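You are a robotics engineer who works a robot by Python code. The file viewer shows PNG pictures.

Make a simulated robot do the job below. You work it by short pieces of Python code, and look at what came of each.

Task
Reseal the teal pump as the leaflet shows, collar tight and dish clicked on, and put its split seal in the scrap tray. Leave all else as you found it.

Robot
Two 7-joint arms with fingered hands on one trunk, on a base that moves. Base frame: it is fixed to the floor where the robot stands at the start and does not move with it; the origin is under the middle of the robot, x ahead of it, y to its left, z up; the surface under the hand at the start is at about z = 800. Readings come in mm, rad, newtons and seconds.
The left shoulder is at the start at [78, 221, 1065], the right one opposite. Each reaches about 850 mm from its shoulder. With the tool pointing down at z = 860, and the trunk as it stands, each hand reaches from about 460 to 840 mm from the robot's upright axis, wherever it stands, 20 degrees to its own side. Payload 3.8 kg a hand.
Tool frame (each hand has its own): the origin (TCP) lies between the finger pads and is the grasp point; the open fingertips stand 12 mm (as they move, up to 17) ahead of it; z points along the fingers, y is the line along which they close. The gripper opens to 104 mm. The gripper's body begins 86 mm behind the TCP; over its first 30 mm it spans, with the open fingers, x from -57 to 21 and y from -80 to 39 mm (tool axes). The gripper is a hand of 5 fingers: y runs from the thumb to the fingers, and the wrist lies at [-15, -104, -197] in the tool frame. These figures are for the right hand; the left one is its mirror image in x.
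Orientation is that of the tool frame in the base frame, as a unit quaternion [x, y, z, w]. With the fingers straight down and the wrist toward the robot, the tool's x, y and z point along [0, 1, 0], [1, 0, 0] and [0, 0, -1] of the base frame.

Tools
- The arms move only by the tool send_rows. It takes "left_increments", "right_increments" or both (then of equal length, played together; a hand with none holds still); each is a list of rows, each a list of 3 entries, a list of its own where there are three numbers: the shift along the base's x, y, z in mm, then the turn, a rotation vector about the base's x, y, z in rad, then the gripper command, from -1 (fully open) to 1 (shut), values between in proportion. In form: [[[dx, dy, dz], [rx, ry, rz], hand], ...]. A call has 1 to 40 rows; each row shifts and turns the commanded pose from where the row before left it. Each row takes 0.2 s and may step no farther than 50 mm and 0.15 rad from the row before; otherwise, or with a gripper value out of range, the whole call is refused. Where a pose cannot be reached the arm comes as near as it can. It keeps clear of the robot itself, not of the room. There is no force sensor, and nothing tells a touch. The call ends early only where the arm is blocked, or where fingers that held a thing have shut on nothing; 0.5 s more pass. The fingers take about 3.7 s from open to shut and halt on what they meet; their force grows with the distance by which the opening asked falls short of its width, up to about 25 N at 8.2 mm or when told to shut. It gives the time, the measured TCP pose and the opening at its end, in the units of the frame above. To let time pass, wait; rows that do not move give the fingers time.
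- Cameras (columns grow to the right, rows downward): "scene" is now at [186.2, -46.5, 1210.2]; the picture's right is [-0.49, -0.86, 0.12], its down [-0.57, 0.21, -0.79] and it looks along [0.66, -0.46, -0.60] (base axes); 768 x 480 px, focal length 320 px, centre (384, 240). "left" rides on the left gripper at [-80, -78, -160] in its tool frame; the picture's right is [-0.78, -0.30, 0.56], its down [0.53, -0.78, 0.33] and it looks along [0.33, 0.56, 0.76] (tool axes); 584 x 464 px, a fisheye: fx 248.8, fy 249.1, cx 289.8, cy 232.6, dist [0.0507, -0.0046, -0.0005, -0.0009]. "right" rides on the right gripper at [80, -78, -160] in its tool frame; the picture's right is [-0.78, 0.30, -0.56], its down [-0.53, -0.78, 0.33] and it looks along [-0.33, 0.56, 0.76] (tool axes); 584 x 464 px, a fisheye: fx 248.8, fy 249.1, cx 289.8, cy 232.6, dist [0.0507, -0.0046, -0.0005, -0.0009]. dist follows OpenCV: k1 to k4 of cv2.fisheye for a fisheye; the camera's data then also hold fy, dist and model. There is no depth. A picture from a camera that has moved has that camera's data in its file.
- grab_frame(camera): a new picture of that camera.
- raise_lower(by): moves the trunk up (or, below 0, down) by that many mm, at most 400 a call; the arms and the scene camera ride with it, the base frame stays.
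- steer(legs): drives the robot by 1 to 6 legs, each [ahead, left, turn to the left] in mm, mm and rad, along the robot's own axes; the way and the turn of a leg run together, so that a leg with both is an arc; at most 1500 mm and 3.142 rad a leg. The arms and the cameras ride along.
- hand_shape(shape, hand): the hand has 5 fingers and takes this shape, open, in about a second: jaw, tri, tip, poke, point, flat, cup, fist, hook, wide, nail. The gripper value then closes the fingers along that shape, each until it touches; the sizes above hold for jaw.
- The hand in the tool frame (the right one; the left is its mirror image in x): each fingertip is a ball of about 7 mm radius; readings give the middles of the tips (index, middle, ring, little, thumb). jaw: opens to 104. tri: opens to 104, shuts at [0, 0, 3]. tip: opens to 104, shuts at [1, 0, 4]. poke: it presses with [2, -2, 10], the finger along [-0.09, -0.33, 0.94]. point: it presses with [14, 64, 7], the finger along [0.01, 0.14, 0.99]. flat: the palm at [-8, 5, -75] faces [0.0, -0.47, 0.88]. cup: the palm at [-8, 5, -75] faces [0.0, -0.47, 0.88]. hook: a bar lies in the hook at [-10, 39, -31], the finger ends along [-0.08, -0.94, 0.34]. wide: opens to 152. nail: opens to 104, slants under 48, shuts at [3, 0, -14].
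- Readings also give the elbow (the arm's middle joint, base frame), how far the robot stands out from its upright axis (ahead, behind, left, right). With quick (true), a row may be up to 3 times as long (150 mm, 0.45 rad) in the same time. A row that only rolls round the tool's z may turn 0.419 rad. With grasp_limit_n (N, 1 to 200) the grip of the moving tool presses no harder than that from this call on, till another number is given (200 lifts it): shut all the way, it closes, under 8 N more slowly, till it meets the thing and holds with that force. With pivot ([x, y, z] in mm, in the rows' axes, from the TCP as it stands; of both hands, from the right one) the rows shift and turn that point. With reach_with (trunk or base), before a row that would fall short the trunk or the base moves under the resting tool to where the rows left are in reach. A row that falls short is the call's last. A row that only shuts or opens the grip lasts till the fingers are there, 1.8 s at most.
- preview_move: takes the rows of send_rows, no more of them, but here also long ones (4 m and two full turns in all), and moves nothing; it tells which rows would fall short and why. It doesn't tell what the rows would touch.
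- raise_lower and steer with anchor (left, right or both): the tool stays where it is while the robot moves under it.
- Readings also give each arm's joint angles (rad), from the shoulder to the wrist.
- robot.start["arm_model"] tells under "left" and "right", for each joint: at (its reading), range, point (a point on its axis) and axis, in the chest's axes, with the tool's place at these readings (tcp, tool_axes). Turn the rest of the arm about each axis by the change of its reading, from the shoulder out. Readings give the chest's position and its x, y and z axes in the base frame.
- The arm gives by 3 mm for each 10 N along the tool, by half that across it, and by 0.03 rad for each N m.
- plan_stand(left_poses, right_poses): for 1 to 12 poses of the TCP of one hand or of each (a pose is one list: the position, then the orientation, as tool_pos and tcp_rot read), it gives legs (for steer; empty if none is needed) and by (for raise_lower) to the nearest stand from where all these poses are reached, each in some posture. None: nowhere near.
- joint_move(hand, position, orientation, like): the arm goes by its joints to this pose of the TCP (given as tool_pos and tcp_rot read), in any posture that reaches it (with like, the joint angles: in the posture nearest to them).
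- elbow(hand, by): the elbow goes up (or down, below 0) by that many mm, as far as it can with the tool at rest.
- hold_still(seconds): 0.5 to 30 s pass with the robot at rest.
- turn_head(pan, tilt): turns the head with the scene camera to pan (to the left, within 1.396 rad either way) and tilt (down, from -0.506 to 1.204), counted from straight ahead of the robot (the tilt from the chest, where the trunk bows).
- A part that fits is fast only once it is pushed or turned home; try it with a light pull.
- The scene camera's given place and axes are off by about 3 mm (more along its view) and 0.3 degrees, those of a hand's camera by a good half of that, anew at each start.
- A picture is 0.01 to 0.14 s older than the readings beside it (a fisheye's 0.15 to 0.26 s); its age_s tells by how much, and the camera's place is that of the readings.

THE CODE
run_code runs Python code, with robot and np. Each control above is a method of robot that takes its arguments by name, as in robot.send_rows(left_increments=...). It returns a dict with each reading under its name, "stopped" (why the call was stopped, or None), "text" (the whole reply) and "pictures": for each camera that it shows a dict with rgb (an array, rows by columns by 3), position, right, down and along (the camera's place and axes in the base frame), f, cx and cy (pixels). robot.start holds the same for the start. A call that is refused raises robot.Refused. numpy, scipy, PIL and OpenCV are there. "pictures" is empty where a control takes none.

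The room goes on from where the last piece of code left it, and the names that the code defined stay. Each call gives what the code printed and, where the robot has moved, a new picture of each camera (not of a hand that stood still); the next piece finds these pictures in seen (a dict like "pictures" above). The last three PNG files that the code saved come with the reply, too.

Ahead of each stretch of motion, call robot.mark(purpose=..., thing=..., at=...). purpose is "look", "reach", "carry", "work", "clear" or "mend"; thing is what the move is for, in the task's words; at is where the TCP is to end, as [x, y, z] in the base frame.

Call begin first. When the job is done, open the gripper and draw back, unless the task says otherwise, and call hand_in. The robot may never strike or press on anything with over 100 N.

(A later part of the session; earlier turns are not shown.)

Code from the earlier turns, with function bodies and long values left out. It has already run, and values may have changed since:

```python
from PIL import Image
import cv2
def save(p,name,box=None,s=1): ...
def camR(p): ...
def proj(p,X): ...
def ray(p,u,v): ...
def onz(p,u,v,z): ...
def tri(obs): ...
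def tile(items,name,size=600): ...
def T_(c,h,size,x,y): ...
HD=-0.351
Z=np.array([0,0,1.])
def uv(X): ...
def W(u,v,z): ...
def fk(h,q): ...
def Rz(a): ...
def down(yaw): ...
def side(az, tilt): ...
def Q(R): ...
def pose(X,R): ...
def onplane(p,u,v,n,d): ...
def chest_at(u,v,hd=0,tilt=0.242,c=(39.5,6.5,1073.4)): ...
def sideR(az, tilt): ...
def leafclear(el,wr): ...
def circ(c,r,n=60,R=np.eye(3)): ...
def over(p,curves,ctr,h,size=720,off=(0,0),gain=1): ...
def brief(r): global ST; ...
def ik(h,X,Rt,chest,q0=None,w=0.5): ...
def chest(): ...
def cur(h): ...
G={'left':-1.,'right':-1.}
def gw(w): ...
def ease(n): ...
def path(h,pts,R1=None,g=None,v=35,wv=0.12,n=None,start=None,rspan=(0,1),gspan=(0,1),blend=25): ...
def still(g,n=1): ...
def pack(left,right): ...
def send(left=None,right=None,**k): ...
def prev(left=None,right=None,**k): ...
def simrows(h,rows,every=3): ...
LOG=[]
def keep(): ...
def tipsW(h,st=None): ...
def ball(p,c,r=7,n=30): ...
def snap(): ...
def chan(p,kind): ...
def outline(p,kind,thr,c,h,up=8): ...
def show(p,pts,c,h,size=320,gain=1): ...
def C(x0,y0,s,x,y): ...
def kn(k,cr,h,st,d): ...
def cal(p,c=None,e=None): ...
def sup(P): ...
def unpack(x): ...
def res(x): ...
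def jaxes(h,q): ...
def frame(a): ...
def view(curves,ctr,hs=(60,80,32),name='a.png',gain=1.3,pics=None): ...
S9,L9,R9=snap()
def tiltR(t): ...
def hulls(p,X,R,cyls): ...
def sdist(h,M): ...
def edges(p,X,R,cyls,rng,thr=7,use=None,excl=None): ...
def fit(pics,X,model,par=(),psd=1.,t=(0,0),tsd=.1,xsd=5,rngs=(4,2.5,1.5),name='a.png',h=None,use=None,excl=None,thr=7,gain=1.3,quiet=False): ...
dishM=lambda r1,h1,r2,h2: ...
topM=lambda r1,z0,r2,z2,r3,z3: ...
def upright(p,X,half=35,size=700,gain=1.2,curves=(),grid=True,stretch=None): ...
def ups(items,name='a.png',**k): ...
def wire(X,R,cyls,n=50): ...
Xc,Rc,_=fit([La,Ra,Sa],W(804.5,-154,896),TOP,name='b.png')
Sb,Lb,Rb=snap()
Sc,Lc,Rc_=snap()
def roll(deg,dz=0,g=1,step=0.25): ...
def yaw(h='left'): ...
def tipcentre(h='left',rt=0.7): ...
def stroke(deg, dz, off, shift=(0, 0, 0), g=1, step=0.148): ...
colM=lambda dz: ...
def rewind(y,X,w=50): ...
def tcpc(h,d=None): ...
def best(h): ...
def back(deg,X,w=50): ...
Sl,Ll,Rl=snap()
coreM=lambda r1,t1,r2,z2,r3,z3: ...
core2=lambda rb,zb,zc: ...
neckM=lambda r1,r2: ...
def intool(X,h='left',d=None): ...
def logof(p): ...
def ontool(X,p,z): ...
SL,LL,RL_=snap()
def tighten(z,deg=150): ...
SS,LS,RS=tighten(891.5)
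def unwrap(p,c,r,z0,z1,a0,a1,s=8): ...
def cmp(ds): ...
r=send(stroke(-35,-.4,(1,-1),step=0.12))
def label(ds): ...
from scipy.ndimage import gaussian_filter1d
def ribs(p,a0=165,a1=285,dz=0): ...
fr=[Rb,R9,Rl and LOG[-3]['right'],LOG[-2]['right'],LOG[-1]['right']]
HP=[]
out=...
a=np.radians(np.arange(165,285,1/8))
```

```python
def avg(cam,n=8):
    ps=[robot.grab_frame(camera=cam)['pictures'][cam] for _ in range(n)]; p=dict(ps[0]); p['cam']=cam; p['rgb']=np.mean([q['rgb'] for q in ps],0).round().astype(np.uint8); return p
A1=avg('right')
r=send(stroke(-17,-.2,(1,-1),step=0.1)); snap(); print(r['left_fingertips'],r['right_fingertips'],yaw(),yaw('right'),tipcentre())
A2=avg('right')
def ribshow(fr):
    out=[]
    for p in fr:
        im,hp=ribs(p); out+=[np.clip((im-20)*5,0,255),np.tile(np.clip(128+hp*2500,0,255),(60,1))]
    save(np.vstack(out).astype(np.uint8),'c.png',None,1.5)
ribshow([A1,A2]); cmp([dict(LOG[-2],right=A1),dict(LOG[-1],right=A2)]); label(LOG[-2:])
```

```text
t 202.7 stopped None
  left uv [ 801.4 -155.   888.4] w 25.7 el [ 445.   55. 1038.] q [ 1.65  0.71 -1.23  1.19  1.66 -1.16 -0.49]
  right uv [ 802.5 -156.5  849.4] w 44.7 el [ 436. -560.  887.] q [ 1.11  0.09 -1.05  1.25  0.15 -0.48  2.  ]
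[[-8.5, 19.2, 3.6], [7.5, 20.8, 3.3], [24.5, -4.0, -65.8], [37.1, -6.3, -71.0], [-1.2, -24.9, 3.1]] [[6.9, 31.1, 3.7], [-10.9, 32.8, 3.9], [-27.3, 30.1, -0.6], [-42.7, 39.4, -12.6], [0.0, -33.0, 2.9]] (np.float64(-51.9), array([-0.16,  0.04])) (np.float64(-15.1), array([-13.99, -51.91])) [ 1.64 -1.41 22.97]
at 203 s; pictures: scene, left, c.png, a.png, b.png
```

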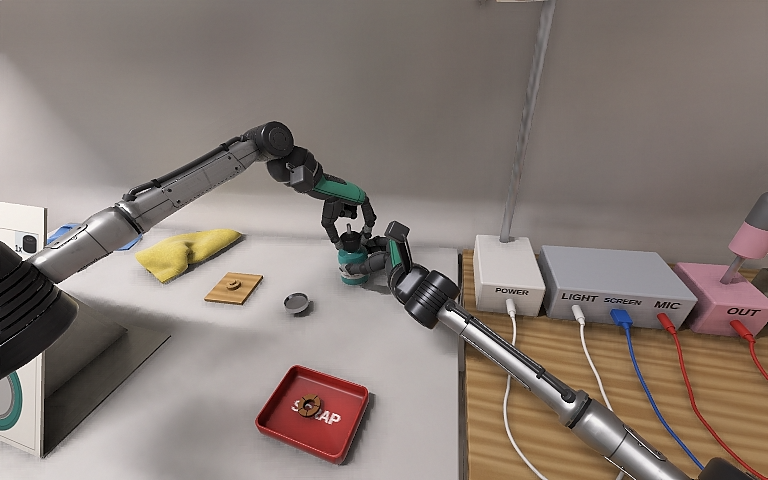

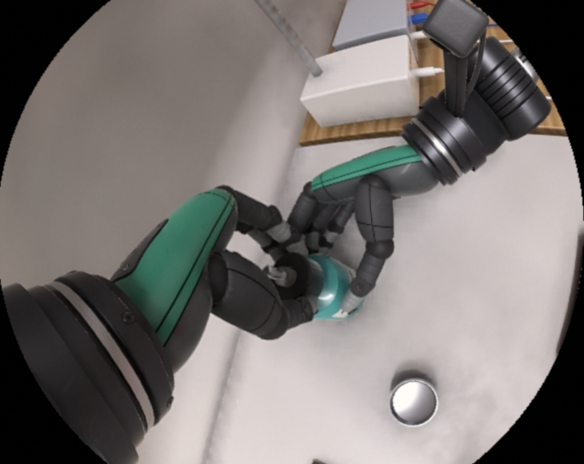

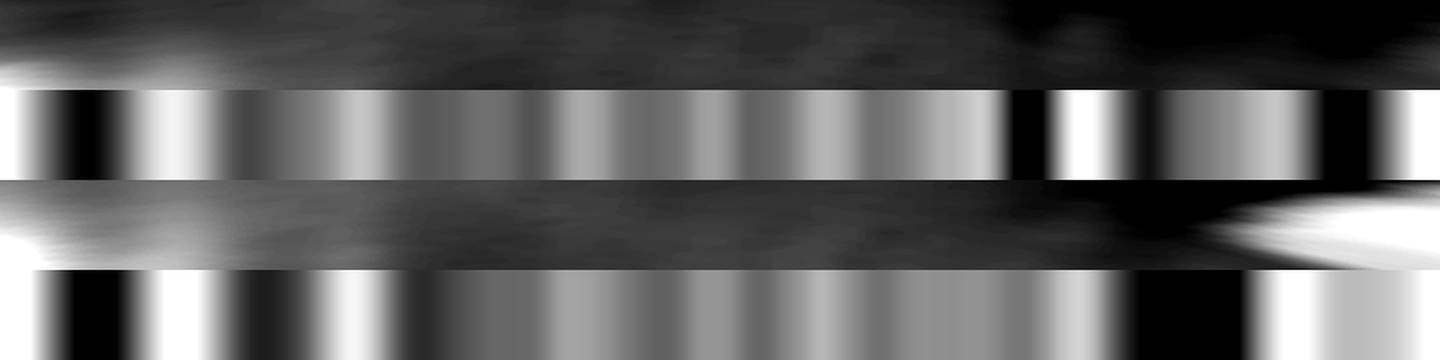

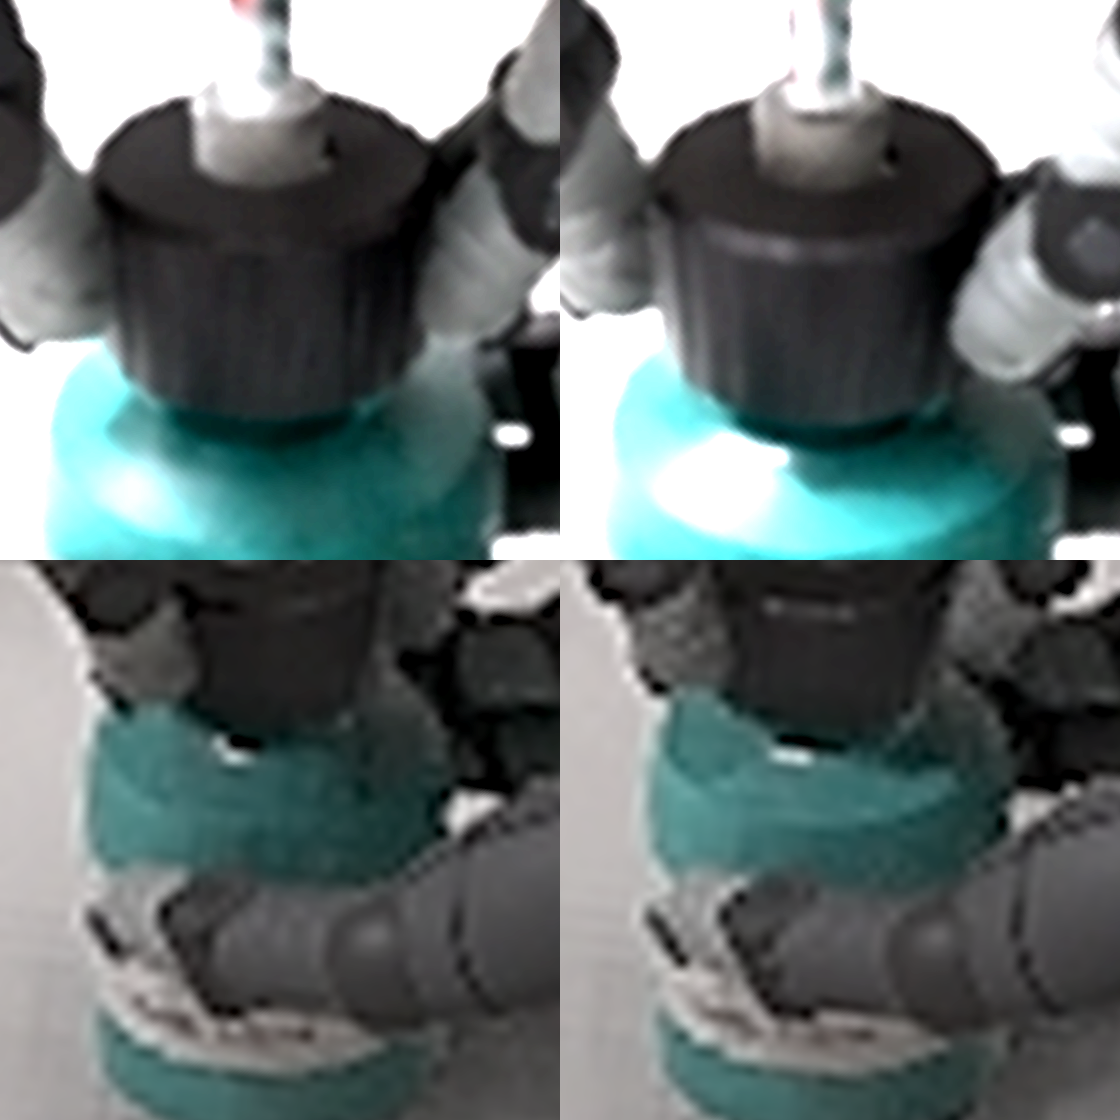

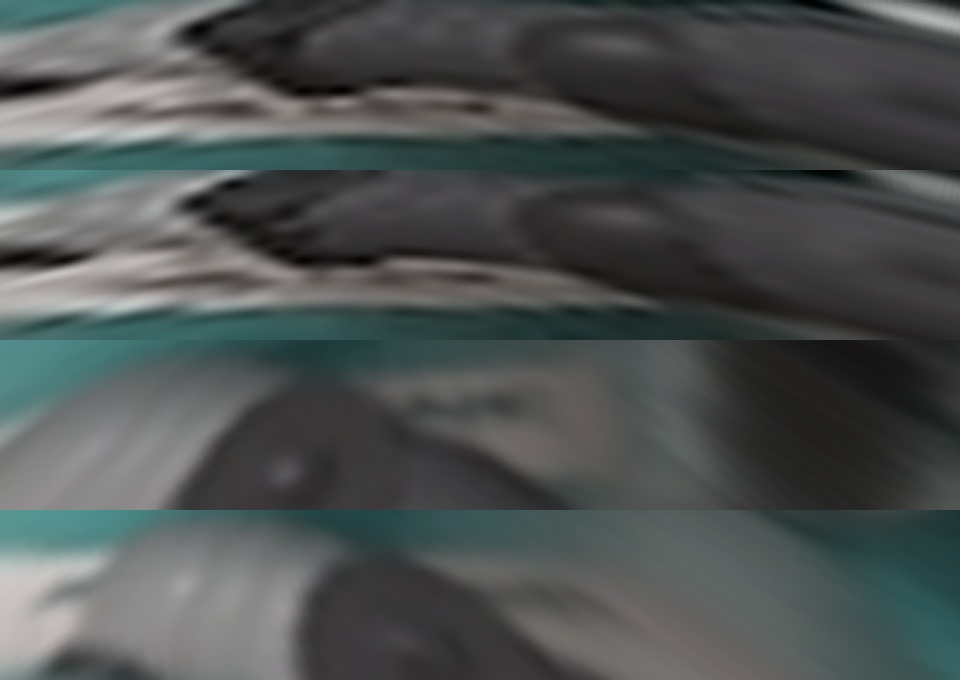

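```python
r=send(stroke(-22,-.2,(1,-1),step=0.1)); snap(); print(r['left_fingertips'],r['right_fingertips'],yaw(),yaw('right'),tipcentre())
A3=avg('right')
ribshow([A1,A2,A3,Rc_,RS]); cmp([dict(LOG[-2],right=A2),dict(LOG[-1],right=A3)]); label([logof(LS)]+LOG[-2:])
```

```text
t 204.2 stopped None
  left uv [ 801.6 -154.7  888.2] w 25.7 el [ 469.   15. 1037.] q [ 1.67  0.56 -1.16  0.88  1.8  -1.39 -1.01]
  right uv [ 802.6 -156.5  849.3] w 44.7 el [ 435. -561.  886.] q [ 1.11  0.09 -1.05  1.25  0.15 -0.48  2.  ]
[[-8.5, 19.2, 3.6], [7.8, 20.1, 3.5], [24.5, -4.0, -65.8], [37.1, -6.3, -71.0], [-3.1, -25.3, 3.1]] [[6.9, 31.1, 3.7], [-10.9, 32.8, 3.9], [-27.3, 30.1, -0.6], [-42.7, 39.4, -12.6], [0.0, -33.0, 2.9]] (np.float64(-73.7), array([-0.04,  0.11])) (np.float64(-15.3), array([-14.13, -51.88])) [ 0.84 -1.88 23.05]
at 204 s; pictures: scene, left, c.png, a.png, b.png
```

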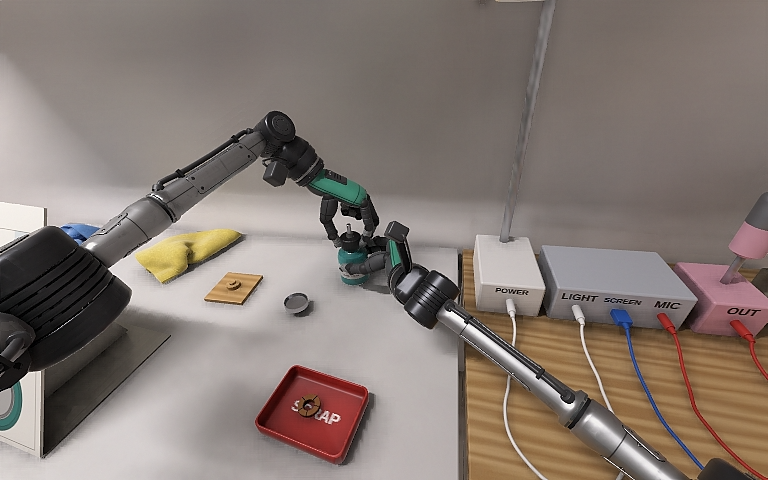

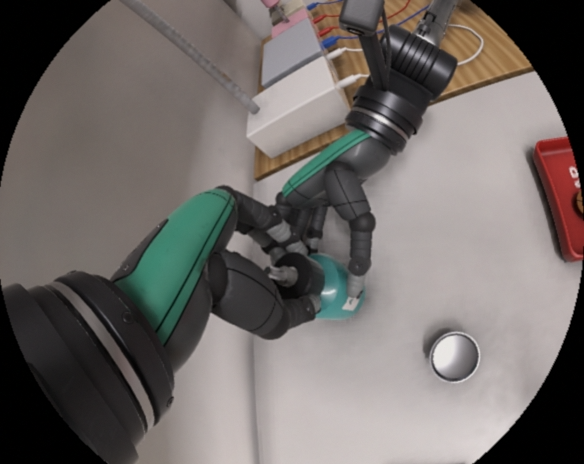

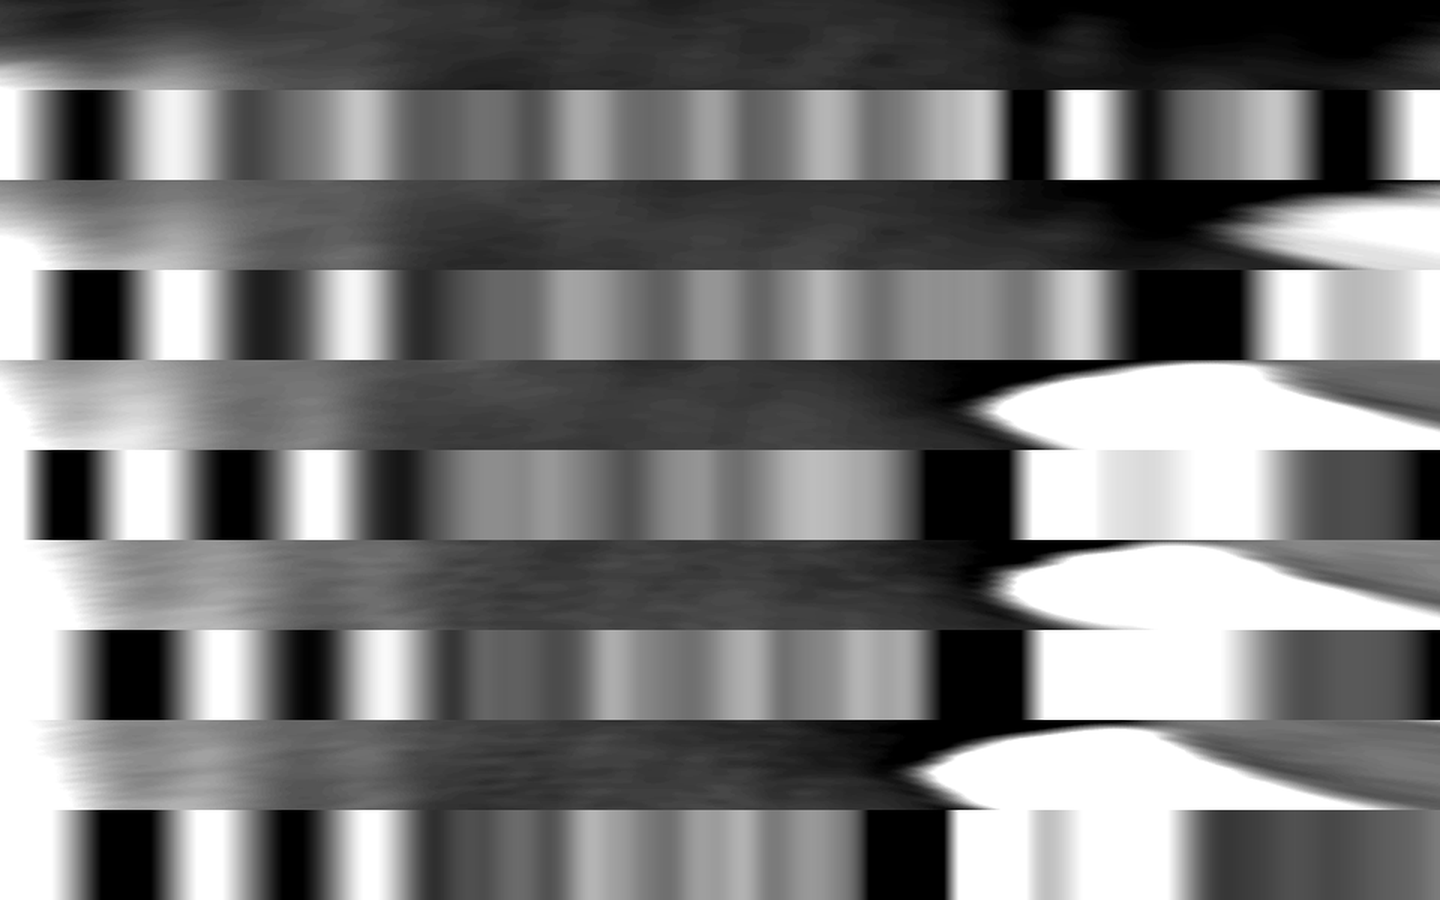

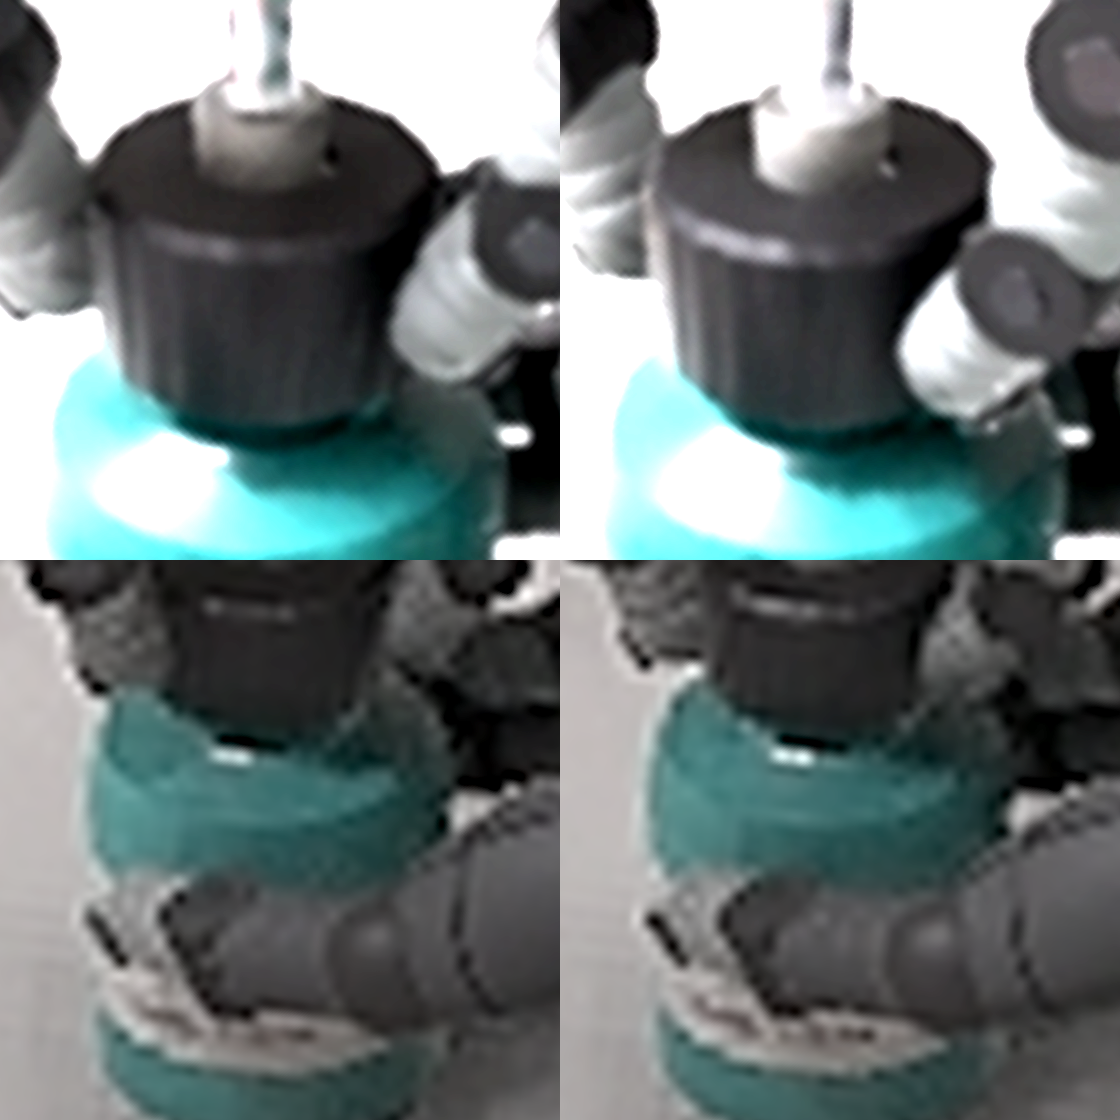

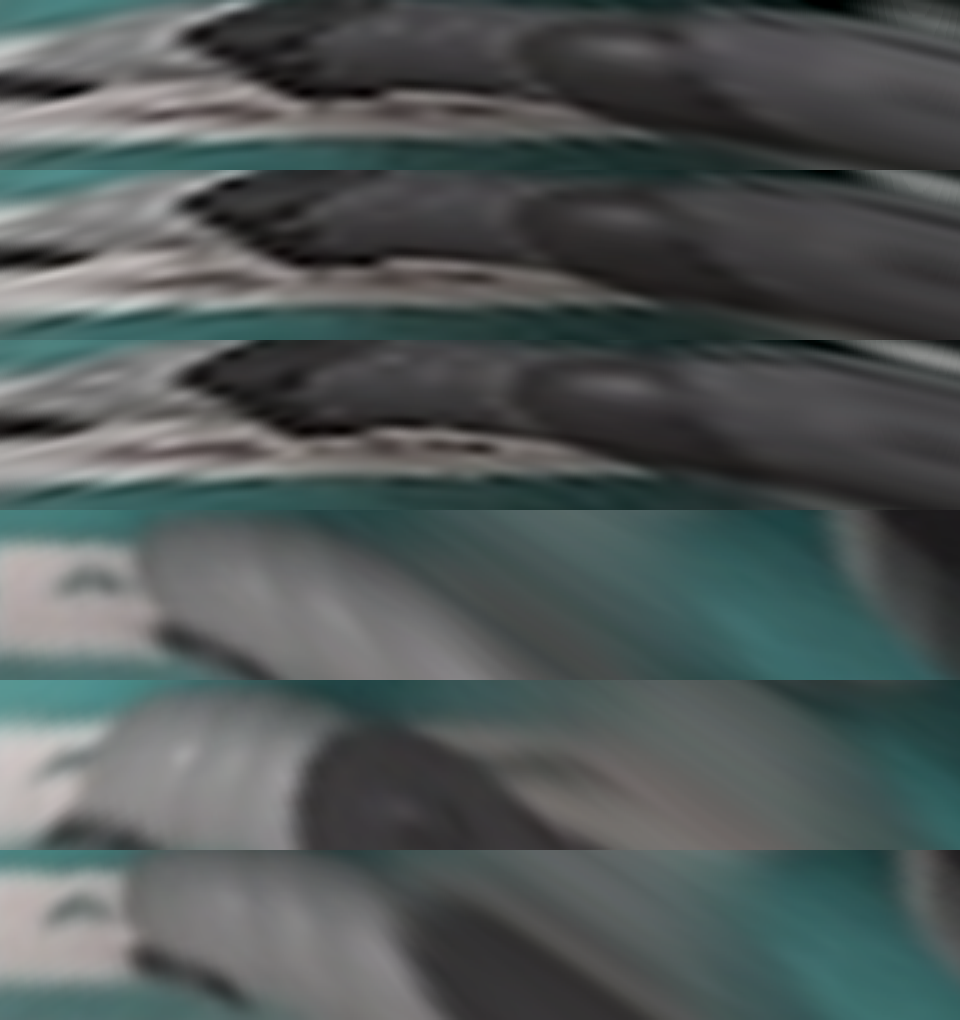

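```python
r=send(stroke(-8,0,(0.5,-1),step=0.06)); snap(); print(r['left_fingertips'],r['right_fingertips'],yaw(),yaw('right'),tipcentre())
A4=avg('right')
ribshow([A2,A3,A4,Rc_]); cmp([dict(LOG[-2],right=A3),dict(LOG[-1],right=A4),dict(scene=Sc,right=Rc_)])
```

```text
t 205.3 stopped None
  left uv [ 801.7 -154.8  888.1] w 25.7 el [ 479.  -10. 1043.] q [ 1.69  0.47 -1.15  0.71  1.82 -1.49 -1.2 ]
  right uv [ 803.  -156.5  849.3] w 44.7 el [ 433. -559.  885.] q [ 1.11  0.09 -1.05  1.25  0.14 -0.48  2.  ]
[[-8.5, 19.2, 3.6], [8.9, 20.1, 3.6], [24.5, -4.0, -65.8], [37.1, -6.3, -71.0], [-3.1, -25.3, 3.1]] [[6.9, 31.1, 3.7], [-10.9, 32.8, 3.9], [-27.3, 30.1, -0.6], [-42.7, 39.4, -12.6], [1.4, -33.1, 3.0]] (np.float64(-81.7), array([0.17, 0.28])) (np.float64(-15.3), array([-14.13, -51.88])) [ 1.31 -1.82 23.19]
at 205 s; pictures: scene, left, c.png, a.png
```

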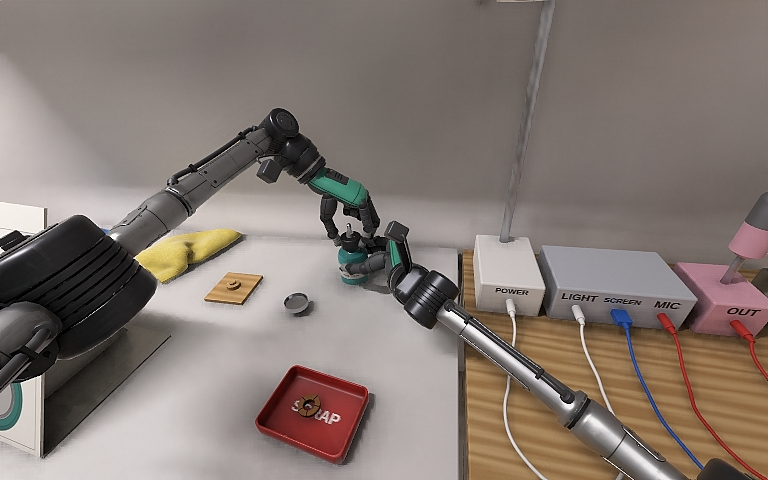

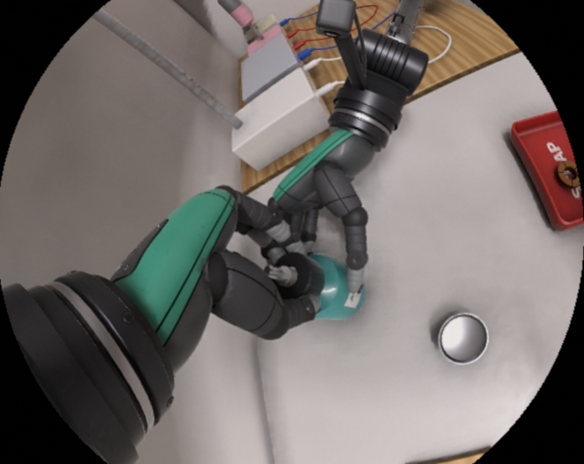

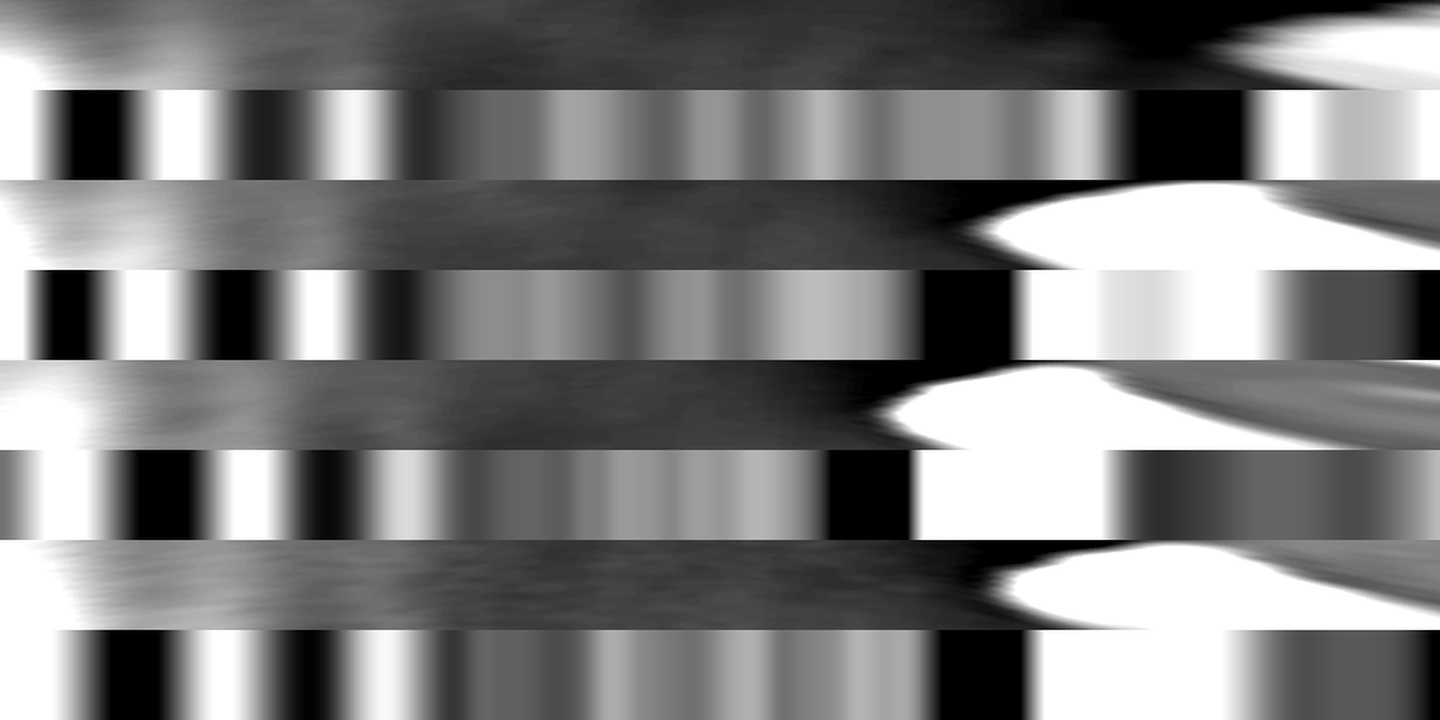

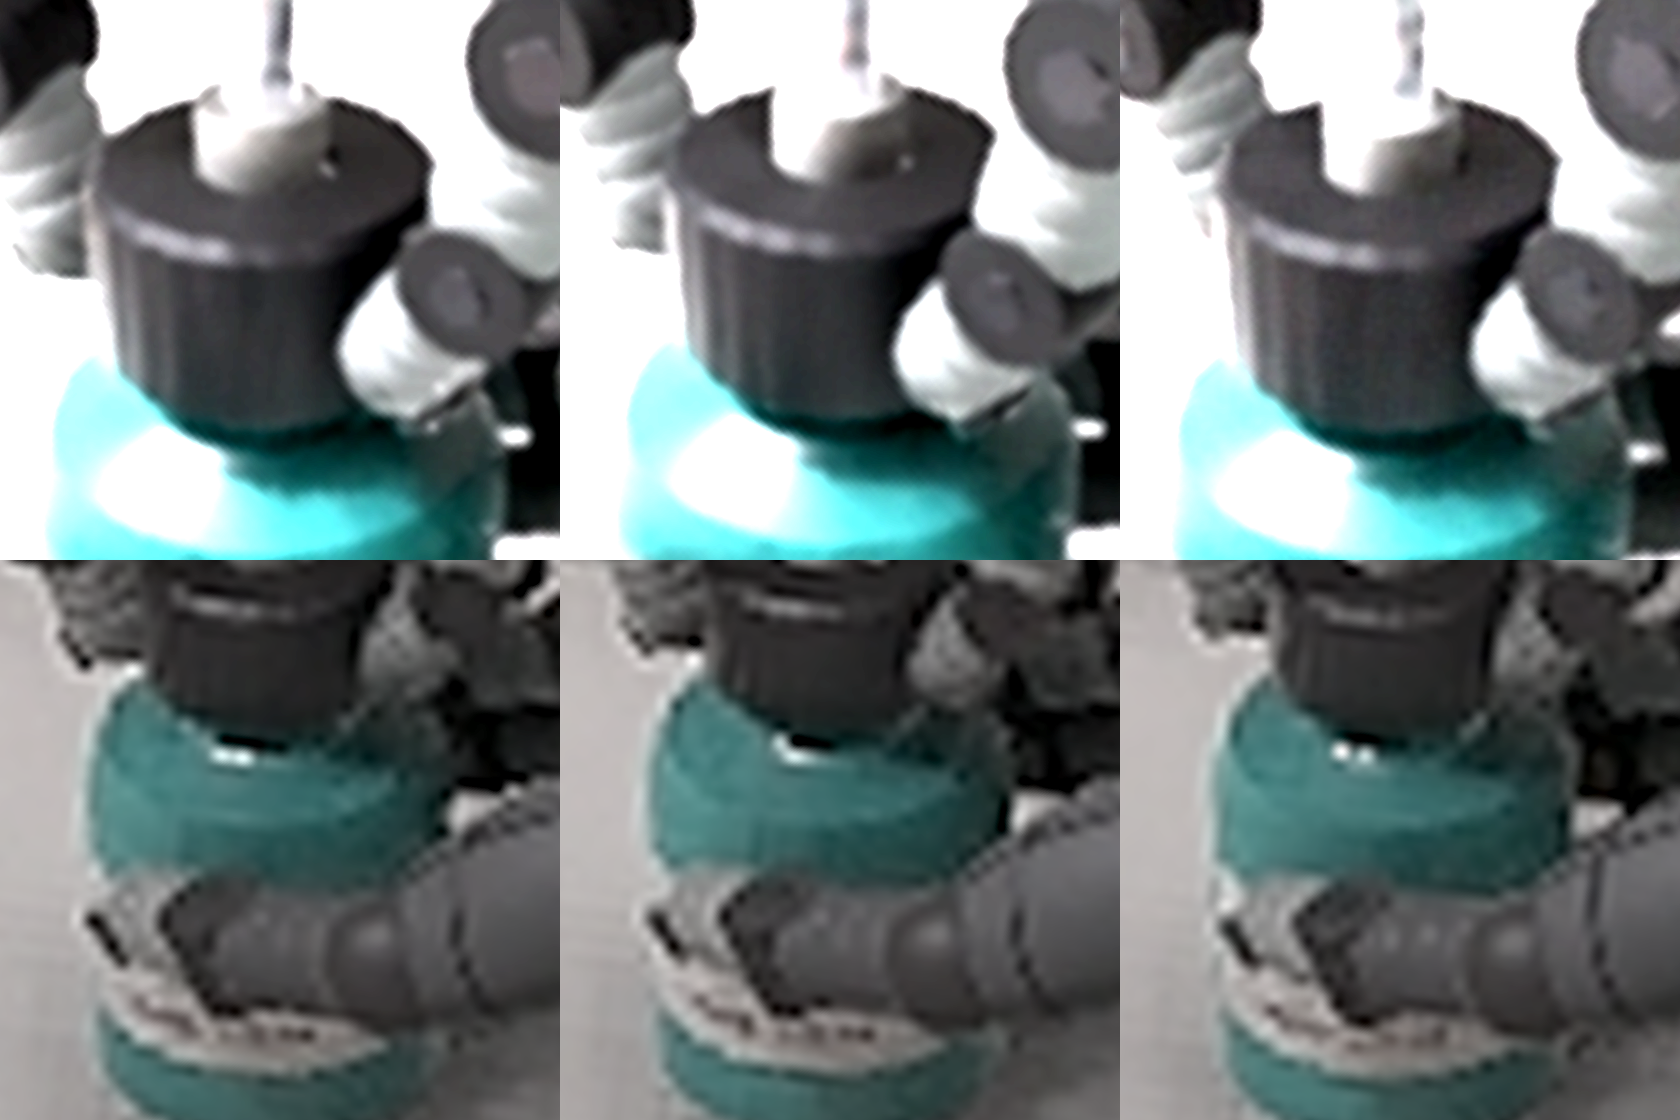

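```python
import inspect
print(G, len(LOG))
print(uv(cur('left')[0]), yaw('left'))
```

```text
{'left': 1, 'right': 1.0} 77
[ 801.7  -154.78  888.1 ] (np.float64(-81.7), array([0.17, 0.28]))
at 205 s; pictures: none, as the robot has not moved
```

```python
robot.mark(purpose="work",thing="collar",at=W(803.6,-153.3,889.5).tolist())
r=send(still(gw(50))); snap()
r=send(back(5-yaw()[0],W(803.6,-153.3,889.5))+still(1)); snap(); c=tipcentre(); print(r['left_fingertips'],c,yaw(),uv(tcpc('left')[0]))
iA=len(LOG)-1; fA=avg('right')
cmp([LOG[-3],LOG[-1]]); label([LOG[-3],LOG[-1]])
```

```text
t 207.0 stopped None
  left uv [ 802.3 -154.3  888.9] w 50.4 el [ 478.  -11. 1046.] q [ 1.7   0.46 -1.15  0.7   1.82 -1.5  -1.2 ]
  right uv [ 802.6 -157.1  849.9] w 44.7 el [ 433. -562.  887.] q [ 1.11  0.09 -1.05  1.25  0.16 -0.48  2.  ]
t 210.7 stopped None
  left uv [ 805.4 -152.6  889.2] w 26.5 el [ 443.   60. 1053.] q [ 1.74  0.74 -1.4   1.5   1.01 -1.25  0.9 ]
  right uv [ 802.4 -157.4  849.9] w 44.7 el [ 436. -564.  892.] q [ 1.11  0.1  -1.05  1.25  0.16 -0.48  2.  ]
[[-9.2, 19.7, 4.3], [9.2, 19.1, 3.0], [25.1, -6.5, -59.8], [36.5, -7.2, -65.8], [0.9, -25.4, 3.1]] [-0.69 -1.71 23.04] (np.float64(4.9), array([-0.33,  0.34])) [ 805.08 -152.05  890.95]
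at 211 s; pictures: scene, left, a.png, b.png
```

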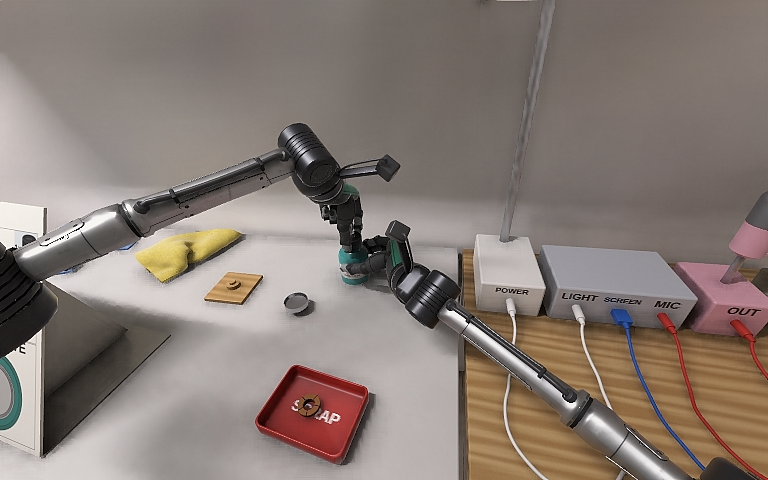

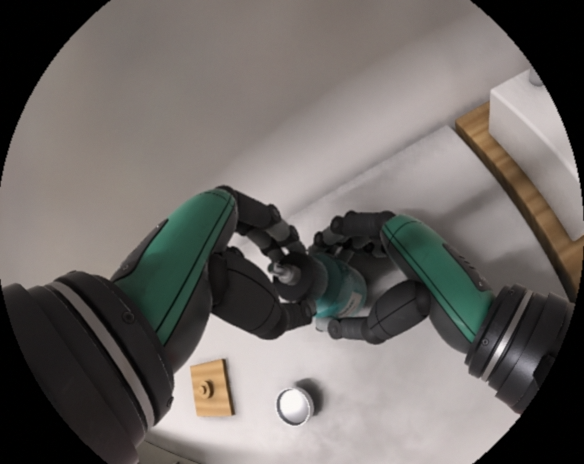

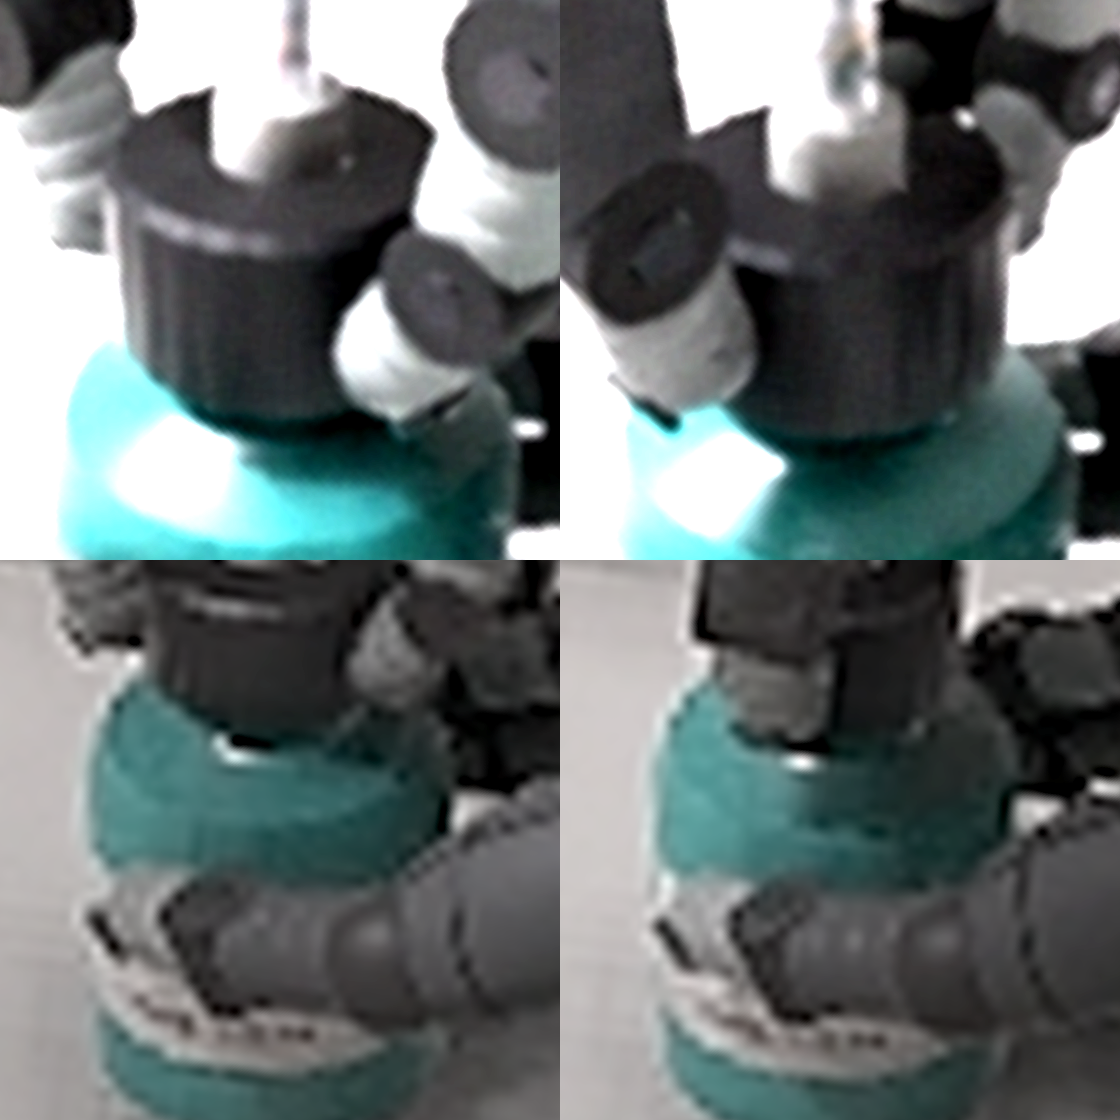

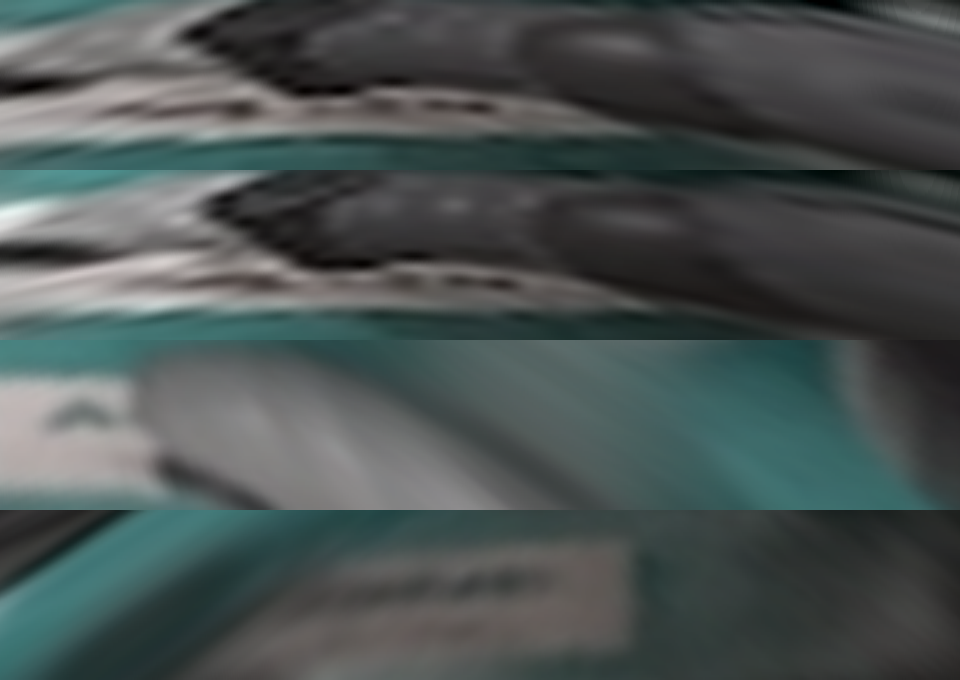

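```python
r=send(still(1)+stroke(-37.5,-0.35,(-0.3,-0.7),step=0.1)); snap(); iB=len(LOG)-1; fB=avg('right')
print(r['left_fingertips'],tipcentre(),yaw(),uv(tcpc('left')[0]),r['right_fingertips'])
cmp([LOG[iA],LOG[iB]]); label([LOG[iA],LOG[iB]]); ribshow([fA,fB])
```

```text
t 213.2 stopped None
  left uv [ 806.3 -150.4  890.9] w 25.3 el [ 435.   69. 1045.] q [ 1.68  0.78 -1.31  1.36  1.44 -1.06  0.02]
  right uv [ 801.2 -158.2  850.1] w 44.4 el [ 433. -559.  884.] q [ 1.1   0.09 -1.04  1.26  0.13 -0.49  2.01]
[[-7.4, 21.9, 5.2], [9.8, 16.1, 2.6], [25.1, -4.5, -66.1], [37.5, -6.3, -71.4], [-5.1, -25.0, 3.4]] [-5.6  -1.17 23.14] (np.float64(-31.5), array([-0.2 ,  0.43])) [ 805.77 -152.63  890.35] [[6.4, 31.5, 4.3], [-11.8, 32.1, 4.3], [-27.3, 30.1, -0.6], [-42.7, 39.4, -12.6], [0.3, -33.4, 2.9]]
at 213 s; pictures: scene, left, a.png, b.png, c.png
```

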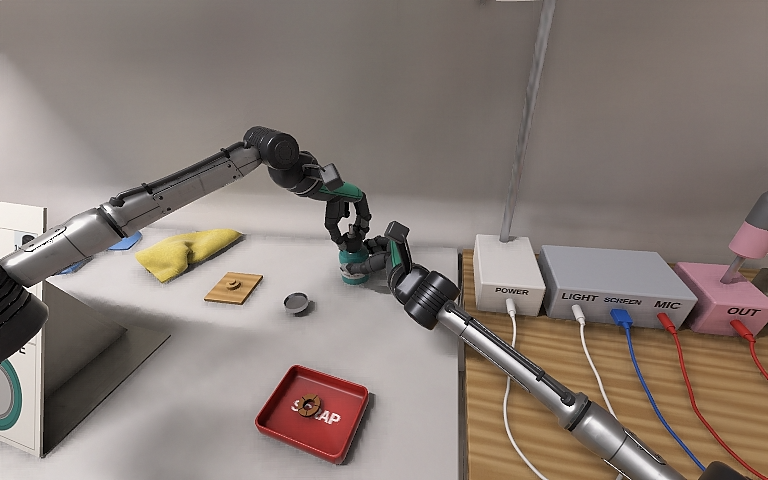

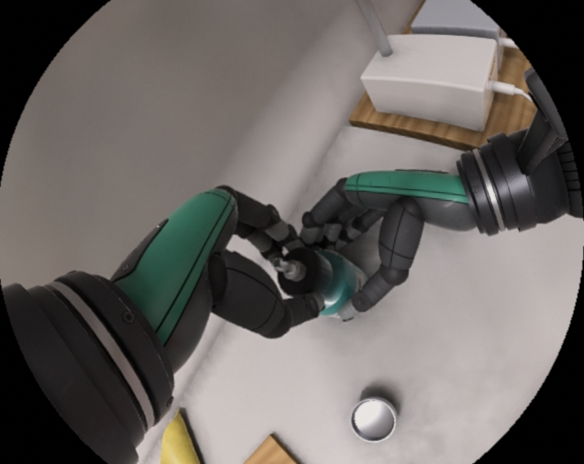

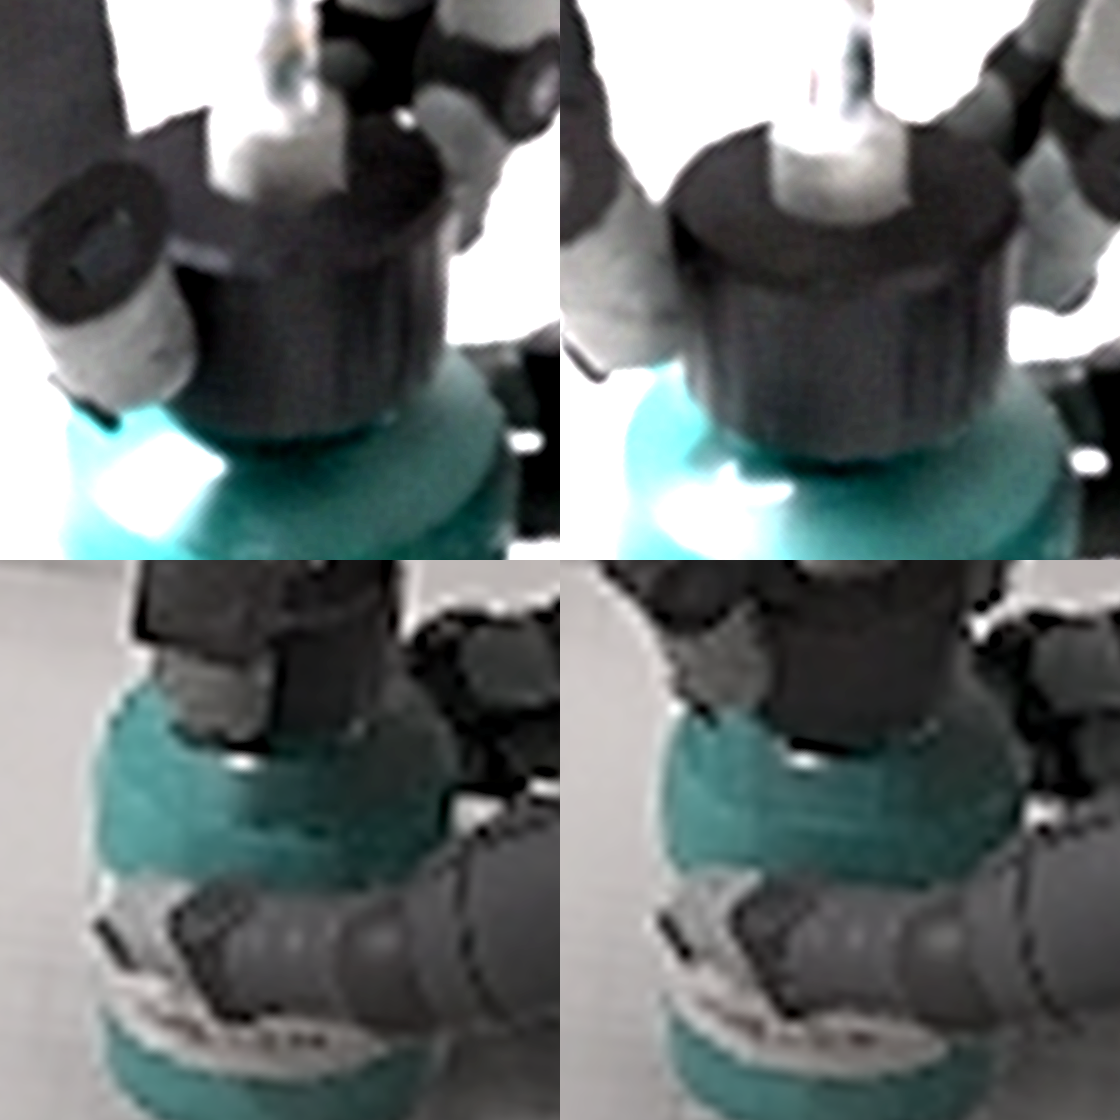

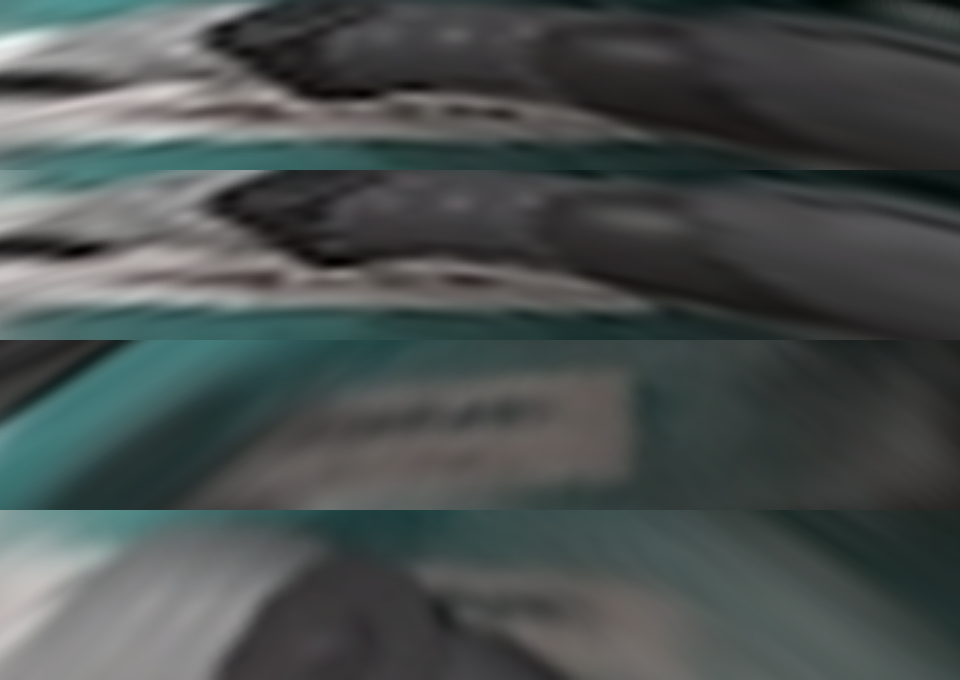

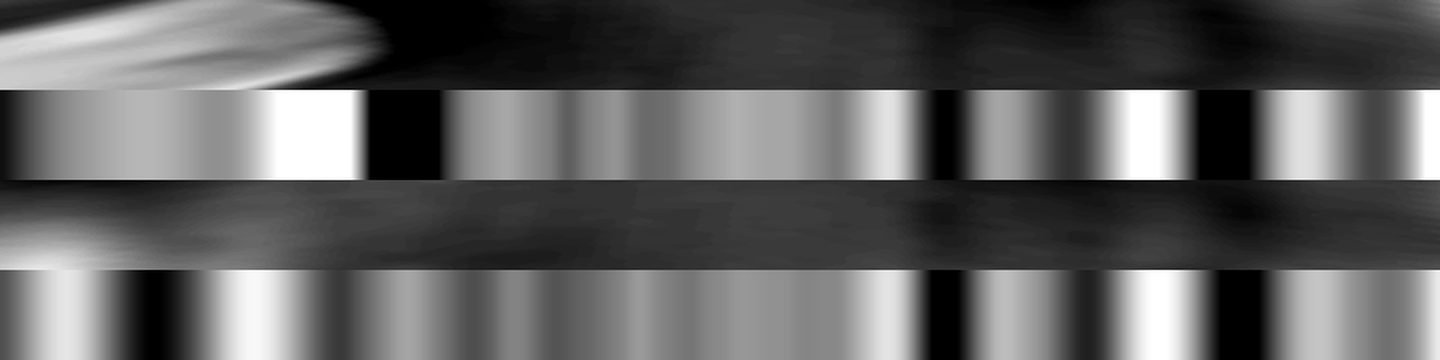

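```python
r=send(stroke(-10,-0.05,(-2.5,-0.7),step=0.1)); snap(); iC=len(LOG)-1; fC=avg('right')
print(r['left_fingertips'],tipcentre(),yaw(),uv(tcpc('left')[0]),r['right_fingertips'])
cmp([LOG[iB],LOG[iC]]); label([LOG[iB],LOG[iC]]); ribshow([fA,fB,fC])
```

```text
t 214.1 stopped None
  left uv [ 807.8 -152.9  893. ] w 10.5 el [ 440.   61. 1042.] q [ 1.67  0.74 -1.26  1.26  1.56 -1.1  -0.26]
  right uv [ 798.5 -157.3  853.4] w 43.2 el [ 433. -561.  887.] q [ 1.1   0.1  -1.05  1.27  0.14 -0.48  2.  ]
[[-7.6, 12.0, 4.5], [8.5, 7.8, 2.1], [25.1, -4.5, -66.1], [37.5, -6.3, -71.4], [9.0, 0.2, -2.8]] [-1.    4.32 10.12] (np.float64(-42.1), array([-0.54,  0.19])) [ 806.95 -154.53  892.87] [[7.4, 27.8, 2.6], [-10.3, 30.8, 4.1], [-27.3, 30.1, -0.6], [-42.7, 39.4, -12.6], [-4.1, -36.0, 3.5]]
at 214 s; pictures: scene, right, left, a.png, b.png, c.png
```

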